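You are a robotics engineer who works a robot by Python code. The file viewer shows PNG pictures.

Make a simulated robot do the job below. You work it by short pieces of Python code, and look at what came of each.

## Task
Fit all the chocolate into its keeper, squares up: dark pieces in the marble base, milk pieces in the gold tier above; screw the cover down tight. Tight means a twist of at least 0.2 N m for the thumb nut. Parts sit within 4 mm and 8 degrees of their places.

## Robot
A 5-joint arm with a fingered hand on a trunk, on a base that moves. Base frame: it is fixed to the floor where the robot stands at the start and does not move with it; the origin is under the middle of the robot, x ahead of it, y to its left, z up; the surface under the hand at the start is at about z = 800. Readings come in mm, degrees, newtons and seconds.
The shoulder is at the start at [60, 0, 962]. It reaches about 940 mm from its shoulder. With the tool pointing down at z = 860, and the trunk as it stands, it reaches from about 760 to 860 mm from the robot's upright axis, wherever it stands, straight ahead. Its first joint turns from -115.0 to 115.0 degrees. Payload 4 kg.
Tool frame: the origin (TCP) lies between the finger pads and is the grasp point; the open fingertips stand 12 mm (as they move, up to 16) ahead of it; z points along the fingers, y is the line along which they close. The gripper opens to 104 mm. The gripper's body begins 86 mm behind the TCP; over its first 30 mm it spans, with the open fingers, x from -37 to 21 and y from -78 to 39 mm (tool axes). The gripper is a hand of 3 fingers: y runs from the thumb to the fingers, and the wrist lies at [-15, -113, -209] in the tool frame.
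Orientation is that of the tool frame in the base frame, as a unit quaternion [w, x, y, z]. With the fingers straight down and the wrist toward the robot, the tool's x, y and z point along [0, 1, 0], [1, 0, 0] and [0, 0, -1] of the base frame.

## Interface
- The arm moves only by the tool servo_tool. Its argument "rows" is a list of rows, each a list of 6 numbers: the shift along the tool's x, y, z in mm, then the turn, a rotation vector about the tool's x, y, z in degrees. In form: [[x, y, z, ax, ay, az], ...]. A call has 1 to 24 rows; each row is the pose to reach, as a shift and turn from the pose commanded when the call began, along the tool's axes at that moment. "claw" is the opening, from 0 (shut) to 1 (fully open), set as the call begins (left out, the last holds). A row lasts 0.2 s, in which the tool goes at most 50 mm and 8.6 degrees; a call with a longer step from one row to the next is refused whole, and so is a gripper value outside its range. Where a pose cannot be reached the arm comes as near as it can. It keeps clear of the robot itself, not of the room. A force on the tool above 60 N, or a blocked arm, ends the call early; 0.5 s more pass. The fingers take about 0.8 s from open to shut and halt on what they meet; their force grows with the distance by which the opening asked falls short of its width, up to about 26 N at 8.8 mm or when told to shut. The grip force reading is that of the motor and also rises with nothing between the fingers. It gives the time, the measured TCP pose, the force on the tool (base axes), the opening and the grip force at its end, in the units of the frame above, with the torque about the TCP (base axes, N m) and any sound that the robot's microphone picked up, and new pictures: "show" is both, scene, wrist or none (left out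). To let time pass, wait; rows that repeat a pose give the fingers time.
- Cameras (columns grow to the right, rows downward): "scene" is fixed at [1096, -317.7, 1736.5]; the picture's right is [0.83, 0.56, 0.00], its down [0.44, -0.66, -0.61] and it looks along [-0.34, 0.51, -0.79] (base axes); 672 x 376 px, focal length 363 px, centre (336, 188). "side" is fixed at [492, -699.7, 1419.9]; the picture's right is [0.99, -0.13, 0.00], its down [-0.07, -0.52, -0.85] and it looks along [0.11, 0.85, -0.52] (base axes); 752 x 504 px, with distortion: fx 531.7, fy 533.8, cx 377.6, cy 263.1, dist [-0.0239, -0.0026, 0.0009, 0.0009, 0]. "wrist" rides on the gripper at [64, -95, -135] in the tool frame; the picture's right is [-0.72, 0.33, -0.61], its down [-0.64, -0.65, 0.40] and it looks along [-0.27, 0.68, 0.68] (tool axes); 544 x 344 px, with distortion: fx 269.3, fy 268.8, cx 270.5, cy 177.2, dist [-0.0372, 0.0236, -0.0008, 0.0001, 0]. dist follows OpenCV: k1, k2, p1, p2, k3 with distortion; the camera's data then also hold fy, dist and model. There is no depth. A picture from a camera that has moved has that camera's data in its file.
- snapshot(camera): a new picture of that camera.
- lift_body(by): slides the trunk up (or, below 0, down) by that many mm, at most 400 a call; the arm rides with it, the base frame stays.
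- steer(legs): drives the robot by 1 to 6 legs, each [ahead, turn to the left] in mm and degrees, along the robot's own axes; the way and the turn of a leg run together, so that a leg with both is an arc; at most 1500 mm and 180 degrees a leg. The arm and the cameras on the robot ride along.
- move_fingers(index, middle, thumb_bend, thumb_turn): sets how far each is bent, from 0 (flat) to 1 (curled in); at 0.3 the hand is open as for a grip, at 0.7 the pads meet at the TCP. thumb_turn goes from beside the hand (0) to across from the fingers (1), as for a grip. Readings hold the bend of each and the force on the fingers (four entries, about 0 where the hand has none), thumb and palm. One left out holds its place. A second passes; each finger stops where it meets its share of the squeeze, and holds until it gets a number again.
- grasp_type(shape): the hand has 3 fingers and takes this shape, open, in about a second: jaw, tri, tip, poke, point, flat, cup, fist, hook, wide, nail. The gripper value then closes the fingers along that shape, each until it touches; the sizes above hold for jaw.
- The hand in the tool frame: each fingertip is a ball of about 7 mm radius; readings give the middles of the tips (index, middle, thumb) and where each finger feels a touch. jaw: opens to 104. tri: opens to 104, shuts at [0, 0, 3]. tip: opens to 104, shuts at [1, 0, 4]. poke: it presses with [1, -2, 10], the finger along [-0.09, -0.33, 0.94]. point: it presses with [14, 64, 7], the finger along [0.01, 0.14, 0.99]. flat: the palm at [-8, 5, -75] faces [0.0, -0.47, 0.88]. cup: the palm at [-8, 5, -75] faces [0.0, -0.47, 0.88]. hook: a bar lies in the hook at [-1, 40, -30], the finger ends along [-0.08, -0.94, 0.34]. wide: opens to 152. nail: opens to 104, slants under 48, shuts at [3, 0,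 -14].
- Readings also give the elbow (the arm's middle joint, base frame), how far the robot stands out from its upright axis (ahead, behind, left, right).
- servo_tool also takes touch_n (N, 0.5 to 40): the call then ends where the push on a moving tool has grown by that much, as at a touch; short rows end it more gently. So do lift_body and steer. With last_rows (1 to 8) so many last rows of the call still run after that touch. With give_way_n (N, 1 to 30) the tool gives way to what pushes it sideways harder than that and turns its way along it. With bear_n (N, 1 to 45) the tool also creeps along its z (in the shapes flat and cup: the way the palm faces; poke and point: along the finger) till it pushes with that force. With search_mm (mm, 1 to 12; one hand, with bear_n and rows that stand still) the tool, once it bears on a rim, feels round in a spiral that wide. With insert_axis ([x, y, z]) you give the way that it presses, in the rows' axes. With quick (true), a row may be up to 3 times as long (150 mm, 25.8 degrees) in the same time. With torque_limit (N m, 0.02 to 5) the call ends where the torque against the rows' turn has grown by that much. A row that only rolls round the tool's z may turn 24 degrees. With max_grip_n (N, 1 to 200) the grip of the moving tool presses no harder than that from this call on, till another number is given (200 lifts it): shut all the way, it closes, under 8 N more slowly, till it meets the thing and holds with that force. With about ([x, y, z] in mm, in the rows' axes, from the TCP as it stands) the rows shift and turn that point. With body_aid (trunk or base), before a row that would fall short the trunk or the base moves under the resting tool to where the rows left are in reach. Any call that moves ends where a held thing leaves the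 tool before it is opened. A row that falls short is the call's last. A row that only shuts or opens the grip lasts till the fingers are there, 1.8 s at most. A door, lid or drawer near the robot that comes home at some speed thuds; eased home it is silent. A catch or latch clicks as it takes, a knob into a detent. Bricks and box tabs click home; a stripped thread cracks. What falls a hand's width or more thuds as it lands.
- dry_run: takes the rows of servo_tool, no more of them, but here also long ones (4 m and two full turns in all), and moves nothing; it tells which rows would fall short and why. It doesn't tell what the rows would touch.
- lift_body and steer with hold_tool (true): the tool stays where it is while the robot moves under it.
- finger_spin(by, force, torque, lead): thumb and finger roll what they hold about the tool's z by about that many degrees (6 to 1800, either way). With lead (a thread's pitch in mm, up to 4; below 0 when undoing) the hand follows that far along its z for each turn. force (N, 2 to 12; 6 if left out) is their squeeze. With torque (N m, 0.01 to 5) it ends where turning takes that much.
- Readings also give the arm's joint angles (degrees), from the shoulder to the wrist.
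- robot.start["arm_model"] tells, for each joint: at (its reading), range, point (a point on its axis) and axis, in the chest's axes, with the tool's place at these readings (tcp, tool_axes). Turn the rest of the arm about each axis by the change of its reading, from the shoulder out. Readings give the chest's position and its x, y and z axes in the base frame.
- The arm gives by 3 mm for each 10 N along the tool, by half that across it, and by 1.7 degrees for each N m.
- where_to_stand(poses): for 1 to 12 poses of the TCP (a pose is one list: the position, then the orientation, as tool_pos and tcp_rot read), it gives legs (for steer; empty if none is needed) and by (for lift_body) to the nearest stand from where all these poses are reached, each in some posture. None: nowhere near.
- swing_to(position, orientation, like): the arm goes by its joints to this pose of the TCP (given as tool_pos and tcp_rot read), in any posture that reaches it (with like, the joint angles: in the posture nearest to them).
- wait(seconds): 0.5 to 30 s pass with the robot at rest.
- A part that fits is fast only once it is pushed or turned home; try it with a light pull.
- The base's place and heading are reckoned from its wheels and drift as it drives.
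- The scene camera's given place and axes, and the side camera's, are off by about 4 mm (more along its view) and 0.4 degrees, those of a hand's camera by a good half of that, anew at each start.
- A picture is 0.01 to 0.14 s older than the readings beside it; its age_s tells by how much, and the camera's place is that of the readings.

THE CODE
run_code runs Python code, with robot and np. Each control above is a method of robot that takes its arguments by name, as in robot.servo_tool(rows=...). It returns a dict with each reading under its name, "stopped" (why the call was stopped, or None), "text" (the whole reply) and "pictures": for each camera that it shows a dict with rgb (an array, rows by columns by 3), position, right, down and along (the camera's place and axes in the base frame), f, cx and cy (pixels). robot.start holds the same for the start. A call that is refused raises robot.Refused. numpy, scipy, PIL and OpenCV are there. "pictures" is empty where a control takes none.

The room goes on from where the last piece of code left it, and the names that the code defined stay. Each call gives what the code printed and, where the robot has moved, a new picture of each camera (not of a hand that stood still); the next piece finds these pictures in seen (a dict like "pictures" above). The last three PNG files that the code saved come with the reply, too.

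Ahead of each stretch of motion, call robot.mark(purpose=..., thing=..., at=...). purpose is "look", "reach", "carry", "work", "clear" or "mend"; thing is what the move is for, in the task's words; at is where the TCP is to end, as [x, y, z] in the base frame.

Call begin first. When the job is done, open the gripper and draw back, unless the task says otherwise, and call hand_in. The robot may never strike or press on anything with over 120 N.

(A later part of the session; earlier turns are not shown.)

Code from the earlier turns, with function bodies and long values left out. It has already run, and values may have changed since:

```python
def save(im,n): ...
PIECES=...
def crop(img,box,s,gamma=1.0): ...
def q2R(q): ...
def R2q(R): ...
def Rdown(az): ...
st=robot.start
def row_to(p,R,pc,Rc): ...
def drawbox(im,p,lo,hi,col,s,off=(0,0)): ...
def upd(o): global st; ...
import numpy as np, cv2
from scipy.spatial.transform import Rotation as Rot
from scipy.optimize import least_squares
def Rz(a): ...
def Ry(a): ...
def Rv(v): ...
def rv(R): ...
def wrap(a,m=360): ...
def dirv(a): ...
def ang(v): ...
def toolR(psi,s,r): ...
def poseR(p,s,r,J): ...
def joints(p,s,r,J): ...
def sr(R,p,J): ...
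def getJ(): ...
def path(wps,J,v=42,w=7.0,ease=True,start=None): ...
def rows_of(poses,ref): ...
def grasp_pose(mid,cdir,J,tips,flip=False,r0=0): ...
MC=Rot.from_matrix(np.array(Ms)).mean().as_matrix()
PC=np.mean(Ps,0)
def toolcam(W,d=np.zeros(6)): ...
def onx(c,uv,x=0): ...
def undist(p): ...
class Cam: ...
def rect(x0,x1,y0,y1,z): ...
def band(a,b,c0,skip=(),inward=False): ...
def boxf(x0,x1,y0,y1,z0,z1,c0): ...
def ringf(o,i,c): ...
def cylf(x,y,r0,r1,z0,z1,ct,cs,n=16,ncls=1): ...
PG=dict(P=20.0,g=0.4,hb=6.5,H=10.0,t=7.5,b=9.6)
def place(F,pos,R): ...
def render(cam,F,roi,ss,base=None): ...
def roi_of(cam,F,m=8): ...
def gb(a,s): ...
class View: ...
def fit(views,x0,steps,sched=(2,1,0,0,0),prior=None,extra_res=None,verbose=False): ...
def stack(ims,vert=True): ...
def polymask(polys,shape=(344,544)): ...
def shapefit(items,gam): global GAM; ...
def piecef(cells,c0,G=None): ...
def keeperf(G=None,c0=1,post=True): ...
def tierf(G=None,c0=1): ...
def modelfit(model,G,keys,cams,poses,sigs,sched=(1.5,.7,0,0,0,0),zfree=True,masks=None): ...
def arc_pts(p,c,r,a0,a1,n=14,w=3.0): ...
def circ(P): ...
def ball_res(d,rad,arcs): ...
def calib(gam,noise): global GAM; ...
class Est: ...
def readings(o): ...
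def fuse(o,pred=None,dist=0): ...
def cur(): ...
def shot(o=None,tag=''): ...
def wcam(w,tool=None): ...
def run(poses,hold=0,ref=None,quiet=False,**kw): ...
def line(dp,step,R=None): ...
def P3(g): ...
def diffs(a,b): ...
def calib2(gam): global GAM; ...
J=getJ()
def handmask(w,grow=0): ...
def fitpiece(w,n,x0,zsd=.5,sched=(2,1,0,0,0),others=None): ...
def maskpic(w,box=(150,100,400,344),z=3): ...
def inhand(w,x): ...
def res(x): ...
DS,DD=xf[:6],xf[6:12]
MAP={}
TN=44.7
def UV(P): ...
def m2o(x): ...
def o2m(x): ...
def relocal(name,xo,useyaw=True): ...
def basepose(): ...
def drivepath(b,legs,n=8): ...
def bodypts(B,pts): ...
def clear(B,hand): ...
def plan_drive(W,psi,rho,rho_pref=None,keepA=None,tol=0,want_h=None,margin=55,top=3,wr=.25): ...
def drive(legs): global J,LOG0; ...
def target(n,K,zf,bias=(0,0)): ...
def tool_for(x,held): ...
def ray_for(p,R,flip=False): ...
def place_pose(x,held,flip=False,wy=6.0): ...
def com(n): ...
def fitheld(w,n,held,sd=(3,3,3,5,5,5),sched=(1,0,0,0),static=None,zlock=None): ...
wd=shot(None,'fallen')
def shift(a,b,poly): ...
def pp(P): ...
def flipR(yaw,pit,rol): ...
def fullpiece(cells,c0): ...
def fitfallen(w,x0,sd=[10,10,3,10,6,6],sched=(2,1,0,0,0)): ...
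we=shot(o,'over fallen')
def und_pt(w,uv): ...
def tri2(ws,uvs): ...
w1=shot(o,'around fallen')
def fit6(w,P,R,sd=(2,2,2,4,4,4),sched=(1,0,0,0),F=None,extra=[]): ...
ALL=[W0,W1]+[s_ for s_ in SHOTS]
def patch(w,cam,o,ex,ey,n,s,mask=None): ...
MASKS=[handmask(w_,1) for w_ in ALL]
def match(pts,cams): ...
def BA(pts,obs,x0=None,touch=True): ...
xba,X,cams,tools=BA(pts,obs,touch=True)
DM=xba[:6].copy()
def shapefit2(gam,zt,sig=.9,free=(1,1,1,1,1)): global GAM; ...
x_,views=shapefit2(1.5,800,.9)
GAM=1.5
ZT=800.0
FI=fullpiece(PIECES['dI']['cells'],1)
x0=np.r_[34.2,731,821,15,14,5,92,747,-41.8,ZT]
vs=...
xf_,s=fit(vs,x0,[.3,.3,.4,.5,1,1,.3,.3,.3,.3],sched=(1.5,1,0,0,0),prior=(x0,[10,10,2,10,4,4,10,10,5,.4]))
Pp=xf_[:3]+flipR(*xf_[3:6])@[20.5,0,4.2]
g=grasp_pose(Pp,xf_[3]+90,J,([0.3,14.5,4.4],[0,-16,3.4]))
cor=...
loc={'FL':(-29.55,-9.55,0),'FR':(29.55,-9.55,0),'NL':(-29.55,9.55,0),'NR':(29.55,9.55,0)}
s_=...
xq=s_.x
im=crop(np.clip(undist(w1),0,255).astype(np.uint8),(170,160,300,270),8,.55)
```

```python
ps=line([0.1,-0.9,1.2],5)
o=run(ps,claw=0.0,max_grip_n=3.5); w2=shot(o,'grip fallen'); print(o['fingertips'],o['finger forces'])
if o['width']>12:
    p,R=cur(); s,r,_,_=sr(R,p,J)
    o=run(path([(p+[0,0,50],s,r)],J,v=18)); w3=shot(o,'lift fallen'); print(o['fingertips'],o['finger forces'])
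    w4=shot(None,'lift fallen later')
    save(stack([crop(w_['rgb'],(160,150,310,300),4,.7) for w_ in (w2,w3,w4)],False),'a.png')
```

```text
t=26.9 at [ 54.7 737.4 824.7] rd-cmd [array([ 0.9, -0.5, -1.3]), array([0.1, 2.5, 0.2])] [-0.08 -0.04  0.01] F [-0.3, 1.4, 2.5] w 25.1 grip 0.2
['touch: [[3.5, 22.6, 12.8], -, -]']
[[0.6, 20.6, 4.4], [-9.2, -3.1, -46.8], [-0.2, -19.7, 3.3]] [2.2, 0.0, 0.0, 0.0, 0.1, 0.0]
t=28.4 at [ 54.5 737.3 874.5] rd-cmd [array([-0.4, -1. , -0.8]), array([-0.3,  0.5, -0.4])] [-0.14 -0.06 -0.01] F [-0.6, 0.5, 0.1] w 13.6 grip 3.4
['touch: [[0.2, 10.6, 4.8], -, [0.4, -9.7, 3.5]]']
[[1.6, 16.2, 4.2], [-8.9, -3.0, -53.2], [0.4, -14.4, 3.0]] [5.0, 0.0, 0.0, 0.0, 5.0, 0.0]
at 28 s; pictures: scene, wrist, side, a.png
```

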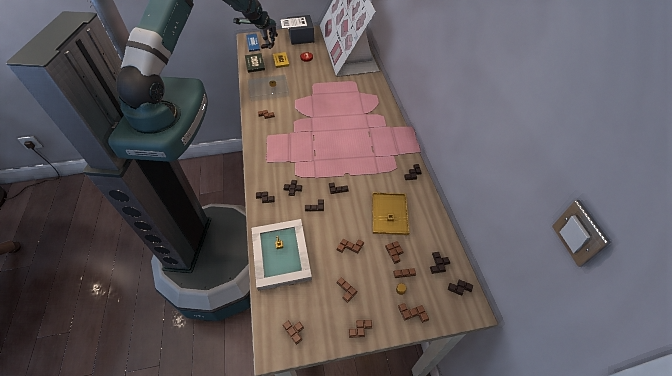

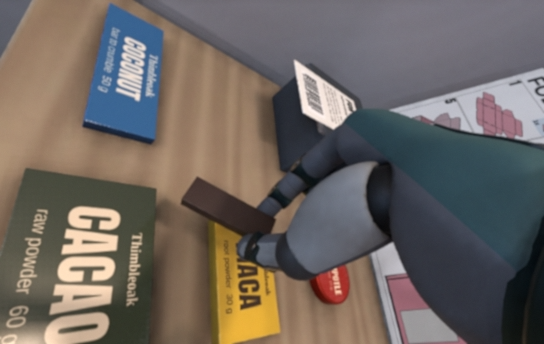

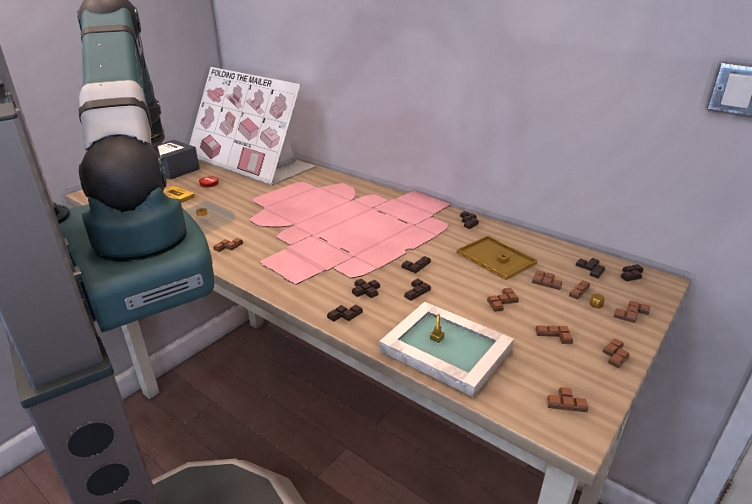

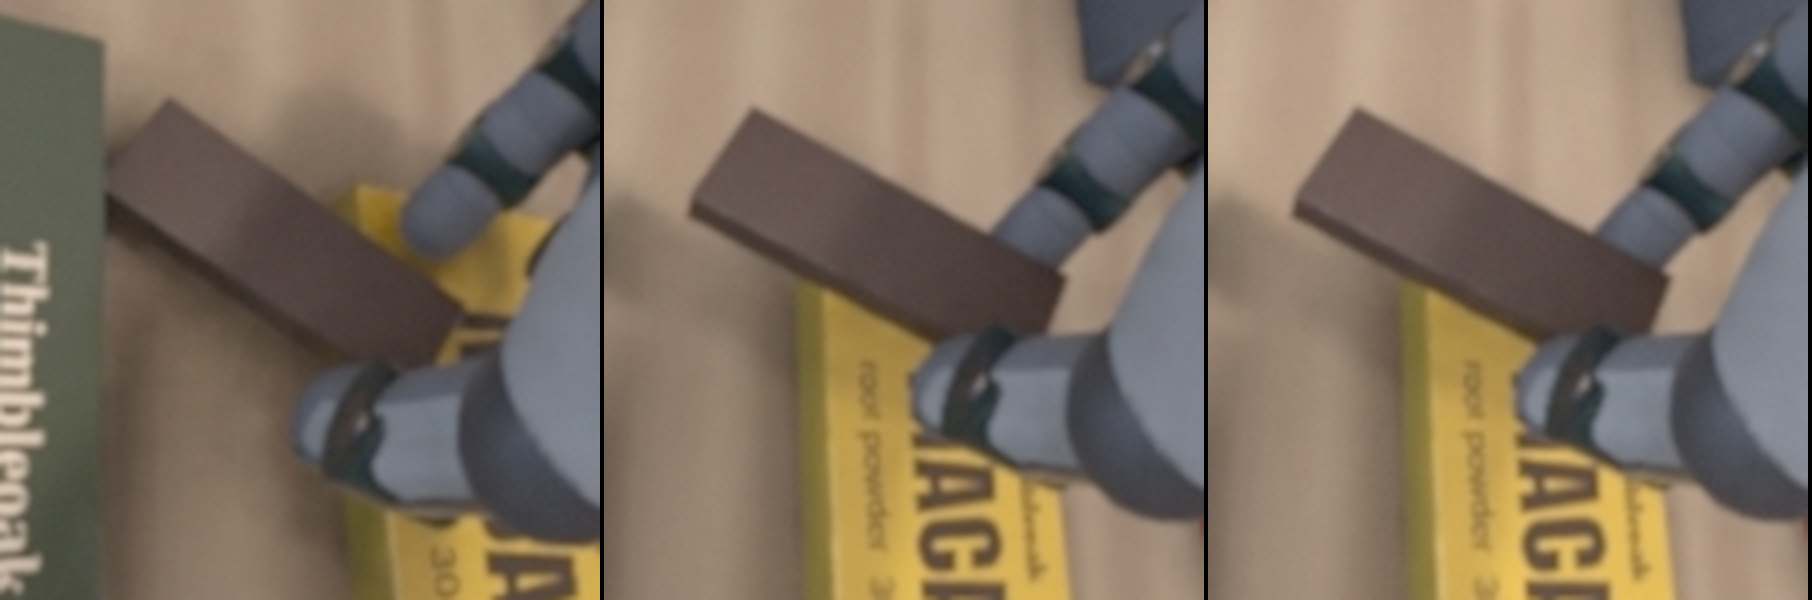

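```python
def fitheld6(w,h,F=None,sd=(2,2,2,4,4,4),sched=(1.5,1,0,0,0),static=None):
    p,R=w['tool']; P,Rr,v=fit6(w,p+R@h[0],R@h[1],sd,sched,F); return (R.T@(P-p),R.T@Rr),v
p,R=w3['tool']
cor={'FL':(160+(752-604)/4-.4,150+107/4-.4),'FR':(160+(1066-604)/4-.4,150+278/4-.4),'NL':(160+(691-604)/4-.4,150+199/4-.4)}
tc=Cam(w3,PC,MC.T).moved(DM); p1,R1=w1['tool']; h0=(R1.T@(xq[:3]-p1-[0,0,1]),R1.T@flipR(*xq[3:]))
def f(x):
    Rr=h0[1]@Rv(x[3:]); t=h0[0]+x[:3]; c=Rr.T@(np.array([.3,.45,4.1])-t)
    return np.r_[np.concatenate([tc.uv(t+Rr@loc[k])-und_pt(w3,uv)[0] for k,uv in cor.items()])/.5,c[1]/.5,x[:3]/5,x[3:]/6,(Rr[:,1]@[0,0,1])*57/3]
s_=least_squares(f,np.zeros(6)); hh=(h0[0]+s_.x[:3],h0[1]@Rv(s_.x[3:])); print(s_.x.round(1),s_.fun.round(1))
def rep(h,w):
    t,Rr=h; print('index',(Rr.T@(w['tips'][0]-t)).round(1),'thumb',(Rr.T@(w['tips'][2]-t)).round(1),'free end dir (tool)',(-Rr[:,0]).round(3),'elev',np.degrees(np.arctan2(-Rr[2,0],-Rr[0,0])).round(1))
rep(hh,w3); h3,v3=fitheld6(w3,hh,sd=(1,1,1,2,2,2)); rep(h3,w3); h4,v4=fitheld6(w4,h3,sd=(1,1,1,2,2,2)); rep(h4,w4)
save(v3.pic(4),'a.png')
```

```text
[ 1.6  0.5 -0.2  2.1  2.9 -4.2] [-0.7  0.   0.3  0.5  0.4 -0.3  0.3  0.3  0.1 -0.   0.3  0.5 -0.7  0.4]
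index [ 21.9 -15.6   4.5] thumb [20.9 14.9  2.4] free end dir (tool) [ 0.973 -0.077  0.218] elev 12.6
[-0.36 -1.56  0.05 -7.5   2.54  1.81] [0.05 0.12 0.17 0.64 0.42 0.27] rms 3.4
index [ 21.6 -15.3   3.4] thumb [21.6 15.3  5.4] free end dir (tool) [ 0.964 -0.047  0.262] elev 15.2
[ 0.05  0.01 -0.32 -2.   -0.23 -0.18] [0.05 0.13 0.16 0.56 0.37 0.28] rms 3.7
index [ 21.6 -15.4   3.1] thumb [21.6 15.1  6.1] free end dir (tool) [ 0.965 -0.049  0.258] elev 15.0
at 28 s; pictures: a.png
```

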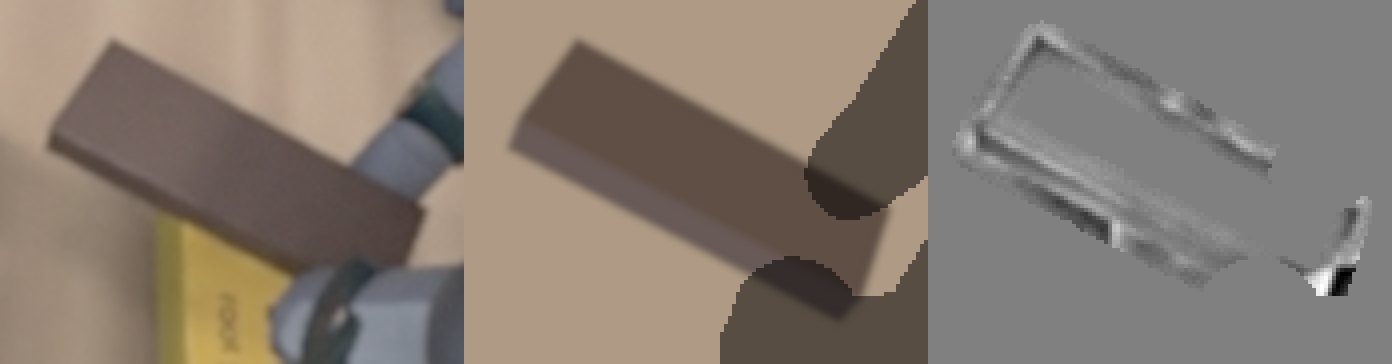

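```python
src=r'''
HS=np.array([(64,-95,-135,24),(30,-78,-135,16),(-15,-113,-209,58),(-15,-83,-169,52),(-15,-53,-129,48),(-5,-5,-85,36),(0,-25,-70,20),(0,-43,-46,14),(2,48,-55,17),(-9,25,-22,11),(-9,0,-30,10)],float)
def heightmap(P):
    """top of what stands under map points P (coarse)"""
    h=np.full(len(P),ZT); K=MAP['K']; q=(P[:,:2]-K[:2])@Rz(K[2])[:2,:2]
    h[(abs(q[:,0])<94)&(abs(q[:,1])<74)]=ZT+KEEPTOP; h[np.hypot(q[:,0]+20,q[:,1])<6]=ZT+67
    for n,x in MAP.items():
        if n in PIECES:
            for c in PIECES[n]['cells']:
                m=np.abs((P[:,:2]-x[:2])@Rz(x[2])[:2,:2]-np.array(c)*20).max(1)<10; h[m]=np.maximum(h[m],ZT+12.4)
    for n,(a,b,hh) in (('tier',(74,54,16)),('cover',(78,58,42)),('nut',(14,14,22))):
        if n in MAP:
            q=(P[:,:2]-MAP[n][:2])@Rz(MAP[n][2])[:2,:2]; h[(abs(q[:,0])<a)&(abs(q[:,1])<b)]=ZT+hh
    return h
def handclear(poses):
    best=(999,)
    gx=np.array([(a,b) for a in np.linspace(-1,1,15) for b in np.linspace(-1,1,15) if a*a+b*b<=1])
    for k,(p,R) in enumerate(poses):
        for i,s in enumerate(HS):
            c=p+R@s[:3]; c[:2]=o2m(np.r_[c[:2],0])[:2]
            if c[2]-s[3]>ZT+120: continue
            d=(c[2]-s[3]*np.sqrt(1-(gx**2).sum(1))-heightmap(c[:2]+gx*s[3])).min()
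            if d<best[0]: best=(round(float(d),1),'pose',k,'part',i)
    return best
def XY(u,v): return u*dirv(TN-90)[:2]+v*dirv(TN)[:2]
'''
open('kin.py','a').write(src); exec(src)
KEEPTOP=21; del MAP['dI']; MAP['cover']=np.array([178.,561,44]); MAP['nut']=np.array([1028.,98,0])
TIPF=([1.2,16.0,4.2],[0.4,-14.5,3.1])
def hE(e):
    e=np.radians(e); return max(s*np.sin(e)+n*np.cos(e) for s,n in ((51.1,-4),(51.1,4.6),(49,8.3),(-8,-4)))
T0=np.r_[XY(452,708),0]
def flip_pose(P,cd): return grasp_pose(P,cd,J,TIPF,r0=-60)
psi=ang(T0-J); print(psi)
cd0=psi+48.5; g0=flip_pose(T0+[0,0,ZT+hE(74)],cd0); R_=poseR(*g0,J)[0]; d=R_@-h3[1][:,0]; print(g0,joints(*g0,J),'elev',np.degrees(np.arcsin(-d[2])),'az',ang(d),'phi',np.degrees(np.arccos(-R_[2,2])))
def arc(P0_,e0,cd0,cd1,e1=170,press=.8,de=4.):
    es=np.r_[np.arange(e0+de,125,de),np.arange(125,e1,7.),e1]; P=P0_.copy(); out=[]; last=e0; z0=P0_[2]-hE(e0)
    for e in es:
        cd=np.interp(e,[100,160],[cd0,cd1]); P=P+dirv(cd+90)*np.radians(e-last)*hE((e+last)/2); last=e
        P[2]=z0+hE(e)-press*np.interp(e,[e0,e0+8,120,165],[0,1,1,0]); out.append(P3(flip_pose(P,cd)))
    return out
A_=arc(T0+[0,0,ZT+hE(74)],74,cd0,52); print(len(A_),handclear(A_),UV(A_[-1][0]),A_[-1][0])
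p,R=cur(); s,r,_,_=sr(R,p,J)
gp=(g0[0]+[0,0,14],g0[1],g0[2])
ps=path([(p+[25,-5,55],s,r),(gp[0]+[0,0,55],gp[1],gp[2]),gp],J); print(len(ps),handclear(ps))
```

```text
10.078792596476742
(array([818.52438307, 177.28801638, 853.06237575]), np.float64(114.94314473261619), np.float64(-65.88214922632902)) [ 12.61121347  51.63296053 114.12730749 -50.81712328 -65.88214923] elev 71.14204357076339 az 150.7180488769621 phi 55.95648911428703
20 (26.2, 'pose', 19, 'part', 7) [384.26066121 693.23951774] [763.04119807 214.48872874 816.24120355]
29 (53.9, 'pose', 28, 'part', 0)
at 28 s; pictures: none, as the robot has not moved
```

```python
src=r'''
def path(wps,J,v=44,w=7.6,ease=True,start=None,cart=None,blend=1.5):
    """wps: list of (p,s,r); straight where that keeps clear of the trunk, else round the first axis; rounded corners"""
    p0,R0=cur() if start is None else start; s0,r0,_,_=sr(R0,p0,J)
    XYs=np.array([p0[:2]]+[np.asarray(q[0])[:2] for q in wps])-J[:2]
    if cart is None:
        rmin=min(np.linalg.norm(np.linspace(a,b,20),axis=1).min() for a,b in zip(XYs[:-1],XYs[1:]))
        cart=rmin>min(np.linalg.norm(XYs,axis=1).min()-3,410)
    def enc(p,s,r,ref=None):
        d=np.asarray(p)[:2]-J[:2]
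        if cart: return np.array([d[0],d[1],p[2],s,r])
        a=ang(d)
        if ref is not None: a=ref+wrap(a-ref)
        return np.array([a,np.hypot(*d),p[2],s,r])
    Q=[enc(p0,s0,r0)]
    for p,s,r in wps: Q.append(enc(p,s,r,Q[-1][0]))
    Q=np.array(Q)
    def pose(q):
        p=np.r_[J[:2]+(q[:2] if cart else q[1]*dirv(q[0])[:2]),q[2]]; return p,poseR(p,q[3],q[4],J)[0]
    def cost(a,b):
        (pa,Ra),(pb,Rb)=pose(a),pose(b)
        return max(np.linalg.norm(pa-pb)/v,np.linalg.norm(rv(Ra.T@Rb))/w)
    pts=[Q[0]]
    for i in range(1,len(Q)):
        if i<len(Q)-1:
            la,lb=cost(Q[i-1],Q[i])+1e-9,cost(Q[i],Q[i+1])+1e-9
            a=Q[i]+(Q[i-1]-Q[i])*min(.45,blend/la); b=Q[i]+(Q[i+1]-Q[i])*min(.45,blend/lb)
            pts+=list(np.linspace(pts[-1],a,40)[1:])
            pts+=[(1-t)**2*a+2*t*(1-t)*Q[i]+t*t*b for t in np.linspace(0,1,13)[1:]]
        else: pts+=list(np.linspace(pts[-1],Q[i],40)[1:])
    pts=np.array(pts); L=np.r_[0,np.cumsum([cost(a,b)+1e-9 for a,b in zip(pts[:-1],pts[1:])])]
    n=max(1,int(np.ceil(L[-1]+(1.4 if ease and L[-1]>0.6 else 0))))
    wt=np.ones(n)
    if ease and n>=3: wt[0]=.5; wt[-1]=.35; wt[-2]=min(wt[-2],.75)
    elif ease and n==2: wt[:]=[1,.6]
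    T=np.cumsum(wt)/wt.sum()*L[-1]
    return [pose(np.array([np.interp(t,L,pts[:,k]) for k in range(5)])) for t in T]
'''
open('kin.py','a').write(src); exec(src)
T0=np.r_[XY(460,708),0]; psi=ang(T0-J); cd0=psi+50.5
g0=flip_pose(T0+[0,0,ZT+hE(76)],cd0); R_=poseR(*g0,J)[0]; d=R_@-h3[1][:,0]; print(joints(*g0,J),'elev',np.degrees(np.arcsin(-d[2])),'phi',np.degrees(np.arccos(-R_[2,2])),handclear([P3(g0)]),handclear(arc(T0+[0,0,ZT+hE(76)],76,cd0,52)))
gp=(g0[0]+[0,0,12],g0[1],g0[2]); p,R=cur(); s,r,_,_=sr(R,p,J)
ps=path([(p+[50,-35,35],s,r),(gp[0]+[-40,30,45],gp[1],gp[2]),gp],J,v=48,w=8.3); print(len(ps),handclear(ps))
robot.mark(purpose='mend',thing='dark three-square piece',at=[float(a) for a in ps[-1][0]])
if handclear(ps)[0]>15:
    o=run(ps); w5=shot(o,'flip start'); print(o['fingertips'],o['finger forces'])
    h5,v5=fitheld6(w5,h3,sd=(1,1,1,2,5,2)); rep(h5,w5); save(stack([crop(w5['rgb'],(160,150,310,300),4,.7),v5.pic(3)],False),'a.png')
```

```text
[ 12.2005981   54.3295682  113.83432068 -57.83619883 -70.56289169] elev 77.45599707732798 phi 62.27140216659083 (23.7, 'pose', 0, 'part', 0) (26.7, 'pose', 0, 'part', 0)
22 (35.7, 'pose', 21, 'part', 0)
t=33.3 at [825.  172.1 867.1] rd-cmd [array([ 2.2, -0.2,  1.7]), array([0.7, 1.2, 3.7])] [ 0.04 -0.07  0.12] F [0.1, 0.6, -0.9] w 13.5 grip 3.3
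['touch: [[-0.6, 11.1, 4.6], -, [0.6, -7.8, 3.4]]']
[[1.6, 16.2, 4.2], [-8.9, -3.0, -53.2], [0.4, -14.4, 3.0]] [4.7, 0.0, 0.0, 0.0, 4.7, 0.0]
[ 0.17 -0.34  0.15  0.37 -0.47 -0.09] [0.09 0.21 0.26 1.05 0.65 0.47] rms 5.6
index [ 21.5 -14.9   3.2] thumb [21.5 15.7  5. ] free end dir (tool) [ 0.966 -0.048  0.254] elev 14.7
at 33 s; pictures: scene, wrist, side, a.png
```

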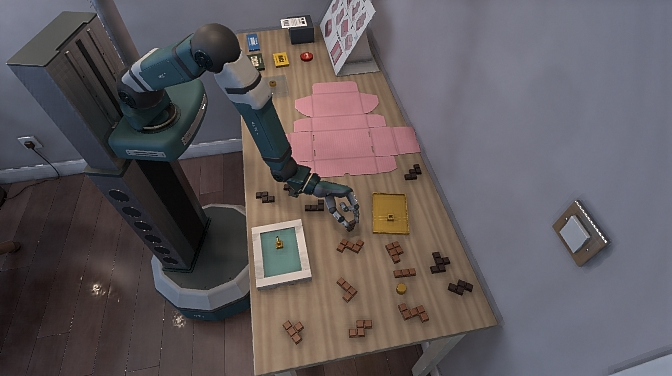

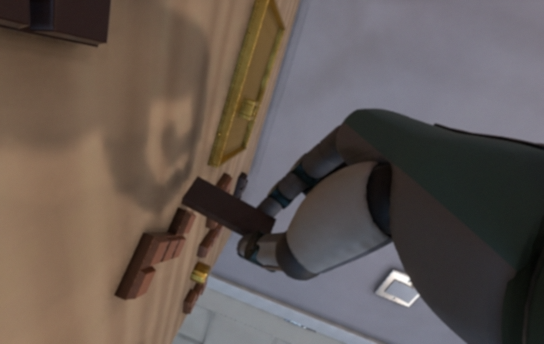

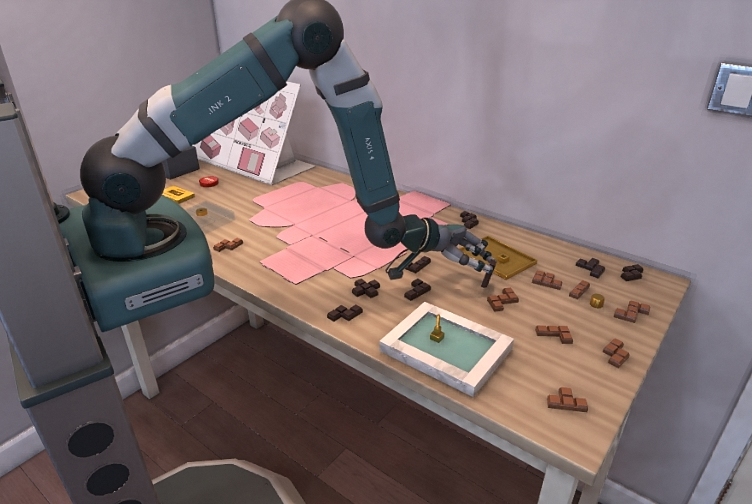

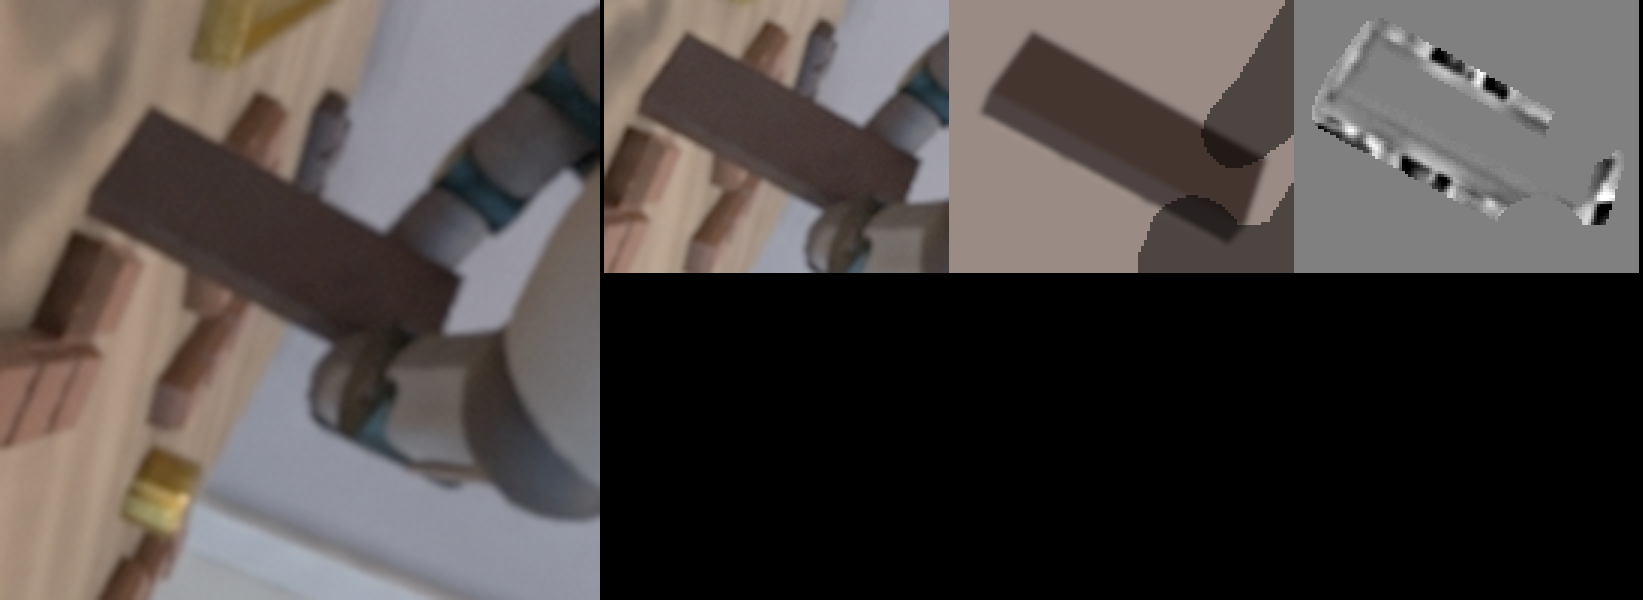

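```python
robot.mark(purpose='mend',thing='dark three-square piece',at=[768,210,816])
o=run(line([0,0,-9],4.5)+[(q[0]+[0,0,-9],q[1]) for q in line([0,0,-9],1.0)],touch_n=1.5); w6=shot(o,'flip touch'); print(o['finger forces'])
p,R=cur(); Pm=p+R@[0.9,0.8,3.6]; print(Pm,hE(77))
if o['stopped']:
    A_=arc(Pm,77,cd0,52,press=1.0); k=8
    o=run(A_[:k]); w7=shot(o,'flip mid'); print(o['finger forces'])
    save(stack([crop(w_['rgb'],(140,130,330,320),4,.7) for w_ in (w6,w7)],False),'a.png')
```

```text
STOP: stopped in row 9: the force on the tool changed by as much as was asked; the commanded pose now lies on the row's line, as far along as the tool got
t=35.5 at [824.5 171.6 855. ] rd-cmd [array([ 0.3, -0.9,  4.8]), array([-1.3,  0. ,  7. ])] [-0.06 -0.03  0.01] F [-0.2, 0.3, 1.7] w 11.3 grip 2.9
['touch: [[0.5, 10.5, 5.8], -, [1.2, -7.5, 2.9]]', "stopped in row 9: the force on the tool changed by as much as was asked; the commanded pose now lies on the row's line, as far along as the tool got"]
[4.9, 0.1, 0.1, 0.0, 4.8, 0.0]
[827.37495059 171.09678163 852.57850576] 50.8250851605073
t=37.6 at [800.3 186.6 853.3] rd-cmd [array([ 0.2,  0.8, -0.8]), array([0.1, 1.5, 1.3])] [ 0.05 -0.01  0.  ] F [-0.3, -0.4, 3.5] w 11.9 grip 3.5
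['touch: [[0.2, 12.0, 5.6], -, [0.1, -8.2, 3.6]]']
[5.6, 0.0, 0.0, 0.0, 4.9, 0.0]
at 38 s; pictures: scene, wrist, side, a.png
```

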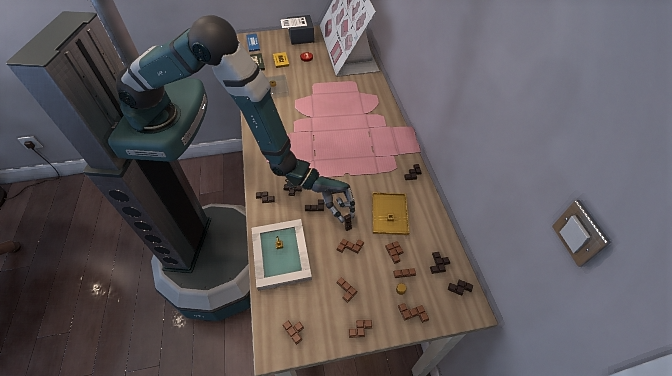

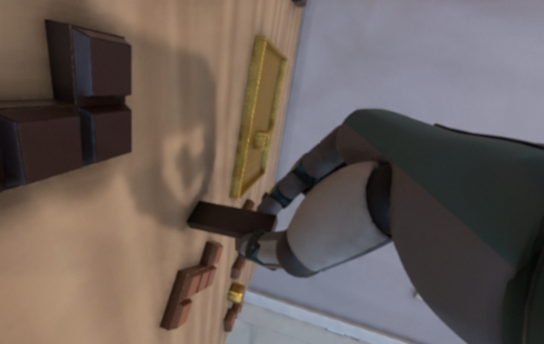

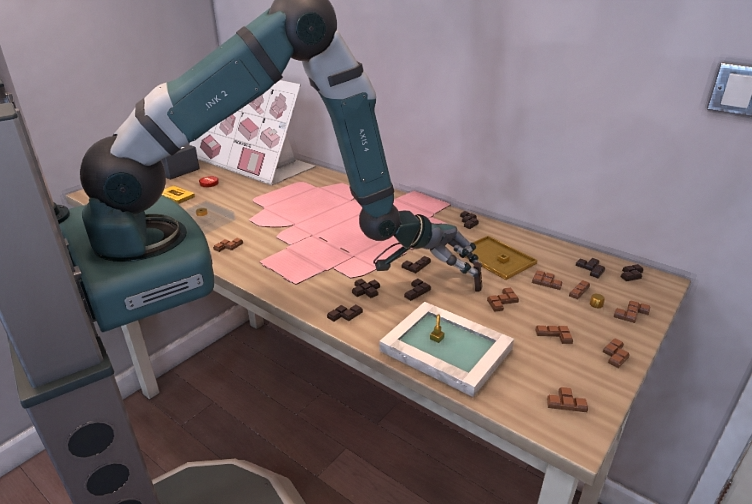

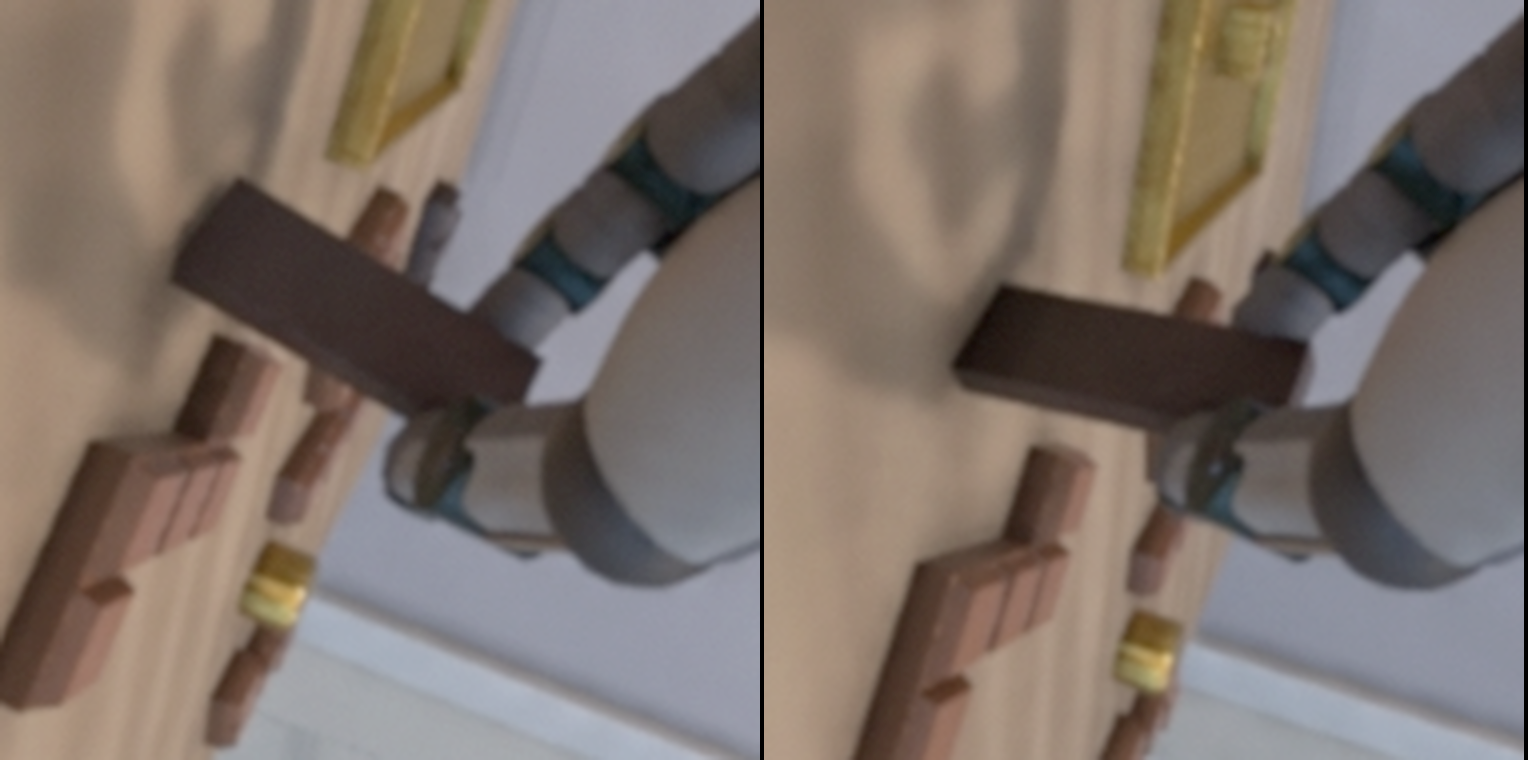

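```python
def spin(h,a):
    c=np.array([.9,.8,3.6]); Q=Rot.from_euler('y',-a,degrees=True).as_matrix(); return (c+Q@(h[0]-c),Q@h[1])
cor={'FL':(140+(1001-764)/4-.4,130+284/4-.4),'FR':(140+(1311-764)/4-.4,130+341/4-.4),'NL':(140+(953-764)/4-.4,130+366/4-.4)}
h0=spin(h5,25); p,R=w7['tool']
def f(x):
    Rr=h0[1]@Rv(x[3:]); t=h0[0]+x[:3]; c=Rr.T@(np.array([.3,.8,4.1])-t); low=min((p+R@(t+Rr@np.array([-29.55,a,b])))[2] for a in (-9.5,9.5) for b in (0,8.8))
    return np.r_[np.concatenate([tc.uv(t+Rr@loc[k])-und_pt(w7,uv)[0] for k,uv in cor.items()])/.5,c[1]/.5,(c[0]-21)/2,(c[2]-4)/2,x[3:]/[4,20,4],(low-ZT)/1.]
s_=least_squares(f,np.zeros(6)); h7=(h0[0]+s_.x[:3],h0[1]@Rv(s_.x[3:])); print(s_.x.round(1),s_.fun.round(1)); rep(h7,w7)
d=R@-h7[1][:,0]; print('e',np.degrees(np.arctan2(-d[2],d@dirv(cd0+90))),st['fingertips'])
h7b,v7=fitheld6(w7,h7,sd=(1,1,1,2,3,2)); rep(h7b,w7); save(v7.pic(4),'a.png')
```

```text
[-3.2  0.1  1.8  6.2  7.7  2. ] [ 1.3  0.2  0.   0.  -1.8  0.1  0.8 -0.5  0.1  1.6  0.4  0.5  1. ]
index [ 20.5 -15.    4.8] thumb [21.1 15.2  3.2] free end dir (tool) [ 0.675 -0.016  0.737] elev 47.5
e 100.80414506131281 [[0.0, 16.2, 4.1], [-9.6, -2.9, -53.1], [-0.2, -14.0, 2.8]]
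[-0.22 -0.37 -0.12 -1.34 -1.96 -1.03] [0.21 0.19 0.26 0.79 0.51 0.35] rms 5.5
index [ 21.1 -14.4   3.9] thumb [21.2 15.9  3. ] free end dir (tool) [ 0.699 -0.034  0.714] elev 45.6
at 38 s; pictures: a.png
```

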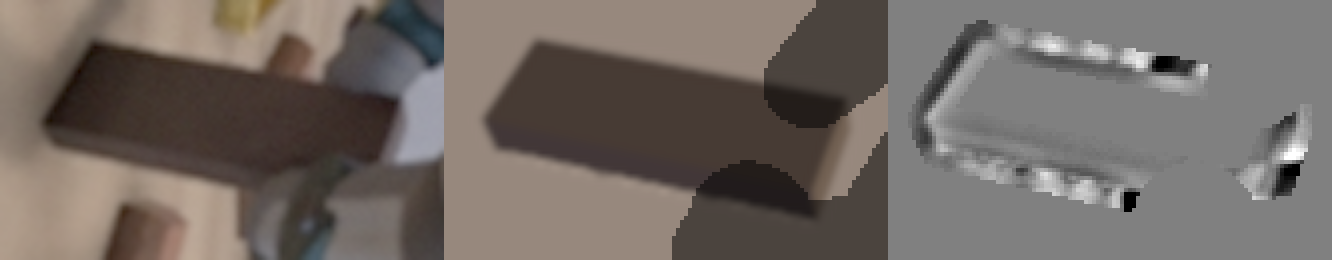

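```python
p,R=cur(); Pm=p+R@[0.9,0.8,3.6]; print(Pm)
A_=arc(Pm,101,cd0,52,e1=171,press=0.3,de=6.); print(len(A_),handclear(A_),A_[-1][0]+A_[-1][1]@[.9,.8,3.6],UV(A_[-1][0]))
o=run(A_); w8=shot(o,'flip end'); print(o['finger forces'])
robot.mark(purpose='clear',thing='dark three-square piece',at=[float(a) for a in A_[-1][0]+[0,0,50]])
o=run([cur()],claw=0.36); w9=shot(o,'flip open')
save(stack([crop(w_['rgb'],(170,150,350,330),4,.7) for w_ in (w8,w9)],False),'a.png')
```

```text
[802.80198594 186.16932939 850.45965055]
11 (24.6, 'pose', 10, 'part', 7) [766.39525016 211.08332361 811.46596473] [387.85310494 692.11585107]
t=40.0 at [765.7 210.7 814.7] rd-cmd [array([ 2. , -1.1, -1.2]), array([ 1.8, -0.7,  0.3])] [-0.01 -0.13  0.  ] F [-0.2, 0.9, 0.2] w 11.9 grip 3.2
['touch: [[1.0, 11.7, 2.8], -, [0.9, -7.2, 2.8]]']
[3.3, 0.0, 0.0, 0.0, 3.2, 0.1]
t=41.3 at [766.  210.5 814.6] rd-cmd [array([ 1. , -0.6, -0.9]), array([ 0.6, -0.2,  0.7])] [-0.   -0.03  0.  ] F [0.4, 0.7, -0.1] w 36.7 grip 0.1
['mean force: [0.04, 0.13, -0.02]']
at 41 s; pictures: scene, wrist, side, a.png
```

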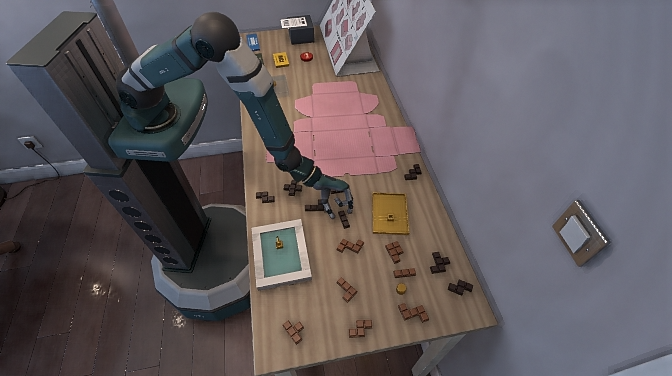

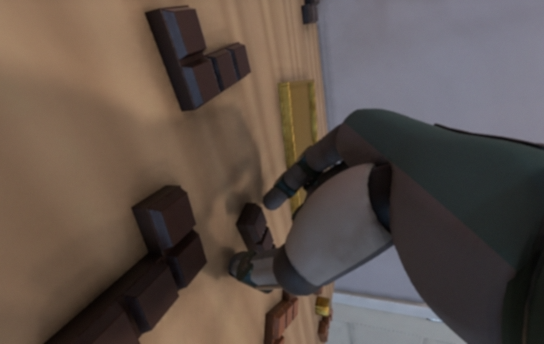

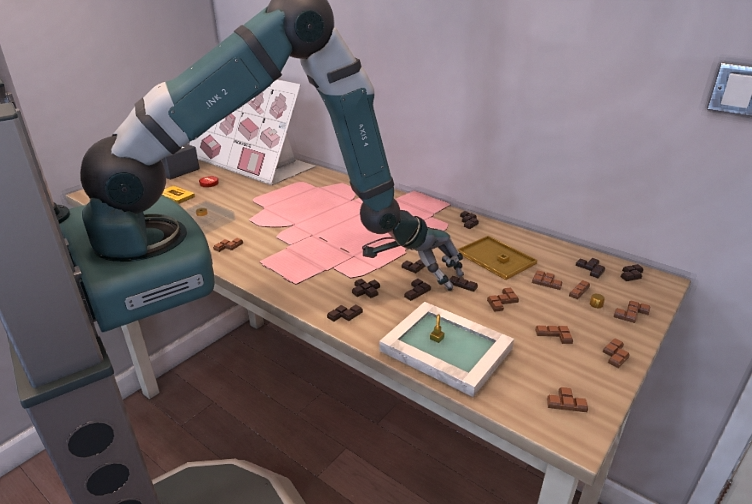

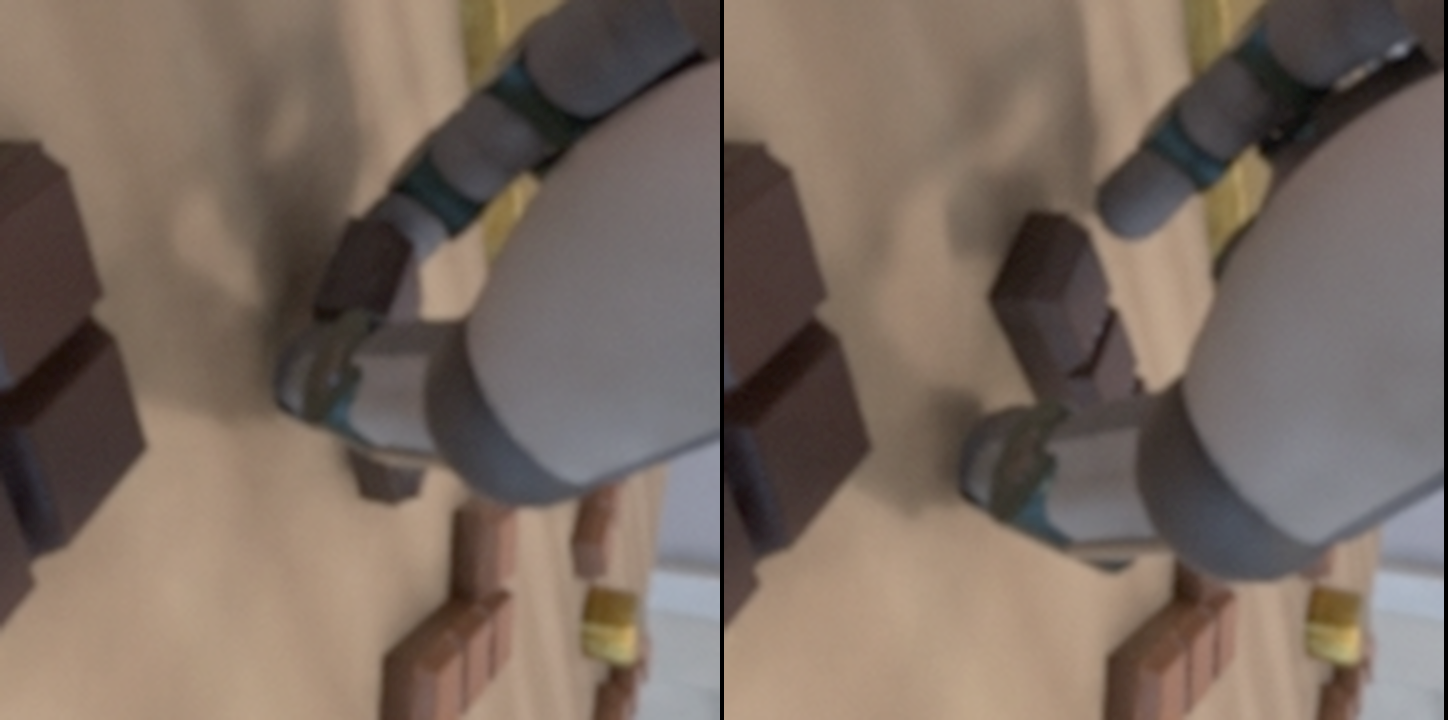

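```python
def shapefit3(gam,items,ch=0):
    global GAM; GAM=gam
    x0=[.45,8.8,12.4,7.5,9.5]; steps=[.1,.2,.2,.15,.15]; pr=[3]*5; views=[]
    for w_,n in items: m=m2o(MAP[n]); x0+=[m[0],m[1],ZT,m[2]]; steps+=[.2,.2,.2,.4]; pr+=[9,9,1.,9]
    for k,(w_,n) in enumerate(items):
        j=5+4*k
        def fn(x,w_=w_,n=n,j=j): return wcam(w_),place(piecef(PIECES[n]['cells'],1,dict(P=20,g=x[0],hb=x[1],H=x[2],t=x[3],b=x[4],ch=ch)),x[j:j+3],Rz(x[j+3]))
        views.append(View(fn,x0,handmask(w_),sig=.9,ss=3,near=3,margin=16,deps=list(range(5))+[j,j+1,j+2,j+3]))
    st0=np.array(steps); st0[:5]=0
    x,sd=fit(views,x0,st0,sched=(5,3,1.5),prior=(x0,pr)); x,sd=fit(views,x,steps,sched=(1,0,0,0,0),prior=(x0,pr))
    print(gam,x[:5].round(2),sd[:5].round(2),(x-x0)[5:].reshape(-1,4).round(1).tolist(),[round(float(v.rms),2) for v in views]); return x,views
its=[(w9,'dJ'),(w9,'dL'),(w7,'dJ'),(w7,'mN')]
x_,views=shapefit3(1.0,its); x_,views=shapefit3(1.5,its)
save(stack([views[0].pic(4,.5),views[2].pic(3,.5)]),'a.png')
save(crop(w7['rgb'],(0,10,150,200),6,.45),'b.png')
```

```text
numpy/_core/fromnumeric.py:3860: RuntimeWarning: Mean of empty slice.
  return _methods._mean(a, axis=axis, dtype=dtype,
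numpy/_core/_methods.py:136: RuntimeWarning: invalid value encountered in divide
  ret = um.true_divide(
numpy/_core/_methods.py:144: RuntimeWarning: invalid value encountered in scalar divide
  ret = ret.dtype.type(ret / rcount)
<string>:94: RuntimeWarning: invalid value encountered in scalar divide
<string>:94: RuntimeWarning: Mean of empty slice.
1.0 [ 0.35  7.34 11.65  7.52  9.09] [0.01 0.03 0.02 0.02 0.02] [[-2.4, 3.7, 0.7, 0.2], [-2.2, 2.9, 1.0, 0.0], [0.0, 0.0, 0.0, 0.0], [-0.8, 3.5, 1.2, 0.1]] [3.11, 2.91, nan, 3.03]
1.5 [ 0.27  7.5  11.79  7.56  9.11] [0.01 0.03 0.02 0.02 0.03] [[-2.2, 3.8, 0.5, 0.1], [-2.2, 3.0, 0.9, -0.2], [0.0, 0.0, 0.0, 0.0], [-1.2, 3.6, 1.3, 0.1]] [2.4, 2.18, nan, 2.37]
<string>:104: RuntimeWarning: invalid value encountered in cast
at 41 s; pictures: a.png, b.png
```

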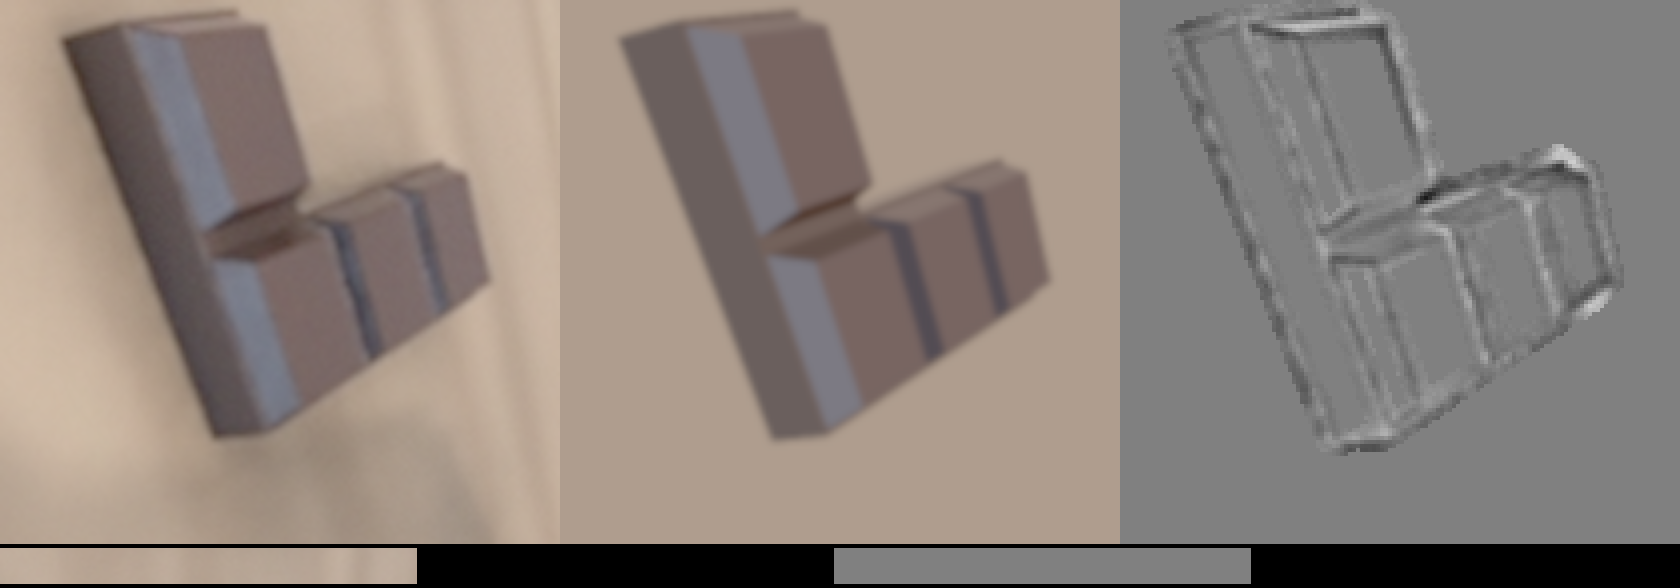

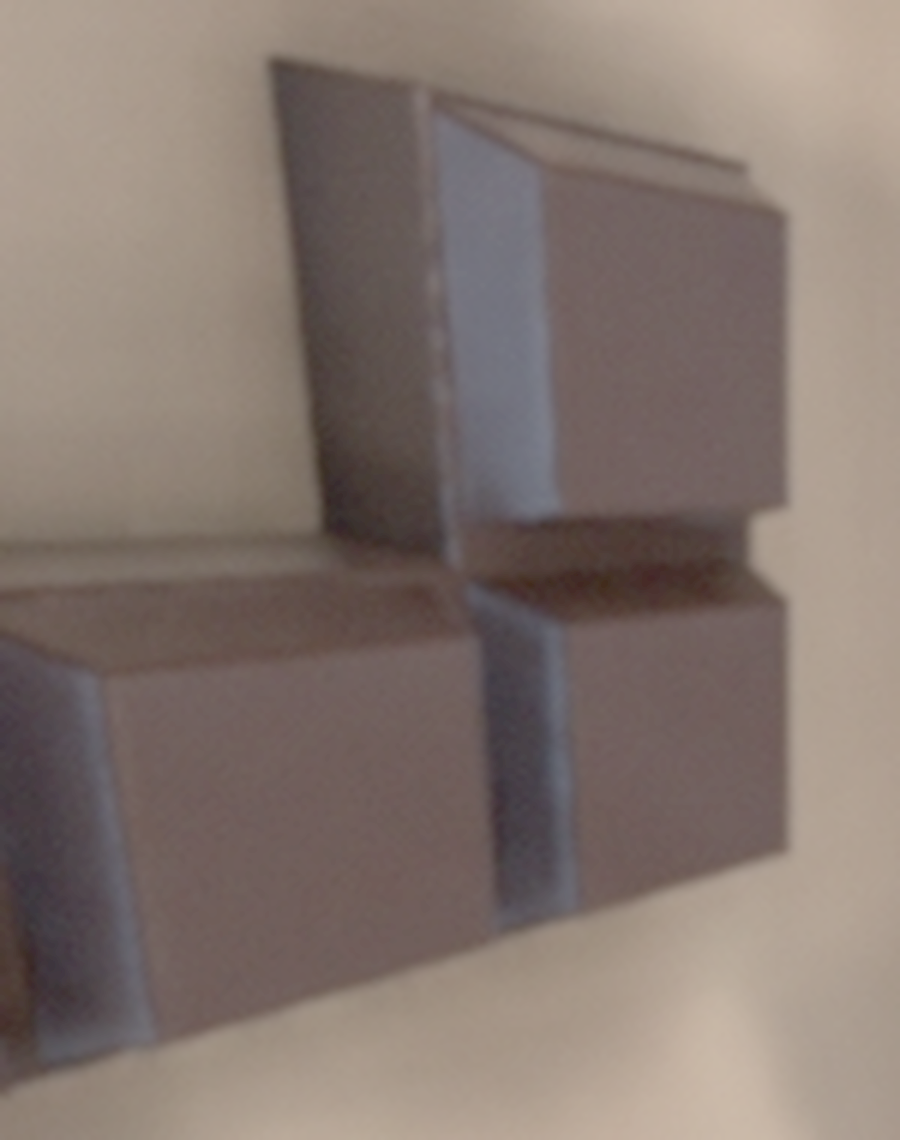

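```python
import warnings; warnings.filterwarnings('ignore')
its=[(w9,'dJ'),(w9,'dL'),(w7,'dL'),(w6,'dL'),(w7,'mN')]
x_,views=shapefit3(1.0,its); x_,views=shapefit3(1.5,its); x_,views=shapefit3(2.2,its)
GAM=1.5
PG.update(g=.33,hb=7.4,H=11.85,t=7.55,b=9.1)
def fitfixed(n,x0,pics=None,sched=(2,1,0,0,0)):
    pics=pics or seen; d=PIECES[n]; out=[]
    for cn,D in (('scene',DS),('side',DD)):
        cam=Cam(dict(pics[cn])).moved(D); fn=lambda x:(cam,place(piecef(d['cells'],1),[x[0],x[1],ZT],Rz(x[2])))
        v=View(fn,x0,None,sig=.55,margin=7,near=3,hp=2.5); x,_=fit([v],x0,[.5,.5,1],sched=sched); out.append(x); print(n,cn,x.round(1),round(float(v.rms),1))
    return out
r_=fitfixed('dI',[783,199,-38]); xi9,v=fitpiece(w9,'dI',[783,199,ZT,-38])
```

```text
1.0 [ 0.32  7.27 11.57  7.54  9.01] [0.01 0.03 0.02 0.01 0.02] [[-2.4, 3.6, 0.8, 0.2], [-2.2, 2.9, 1.1, 0.0], [-2.1, 3.3, 1.3, 0.1], [-2.9, 1.5, 1.2, 0.1], [-1.0, 3.5, 1.4, 0.1]] [3.09, 2.89, 3.67, 3.84, 3.06]
1.5 [ 0.28  7.4  11.67  7.58  8.98] [0.01 0.03 0.02 0.01 0.02] [[-2.4, 3.6, 0.7, 0.2], [-2.4, 3.0, 1.1, -0.1], [-2.0, 3.3, 1.2, 0.0], [-3.2, 1.3, 1.4, 0.2], [-1.4, 3.6, 1.4, 0.2]] [2.37, 2.14, 2.36, 2.6, 2.45]
2.2 [ 0.11  7.59 11.88  7.67  9.06] [0.01 0.04 0.02 0.02 0.02] [[-1.9, 4.0, 0.2, 0.1], [-2.3, 3.2, 0.6, -0.6], [-1.2, 3.4, 0.4, 0.4], [-2.3, 2.0, 0.4, 0.2], [-1.1, 3.6, 1.2, 0.1]] [1.59, 1.24, 1.15, 1.37, 1.76]
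dI scene [784.5 197.3 -38.8] 5.0
dI side [784.5 196.8 -41. ] 8.7
dI fit [784.01 200.37 800.2  -38.7 ] sd [0.34 0.08 0.16 0.25] rms 2.9
at 41 s; pictures: none, as the robot has not moved
```

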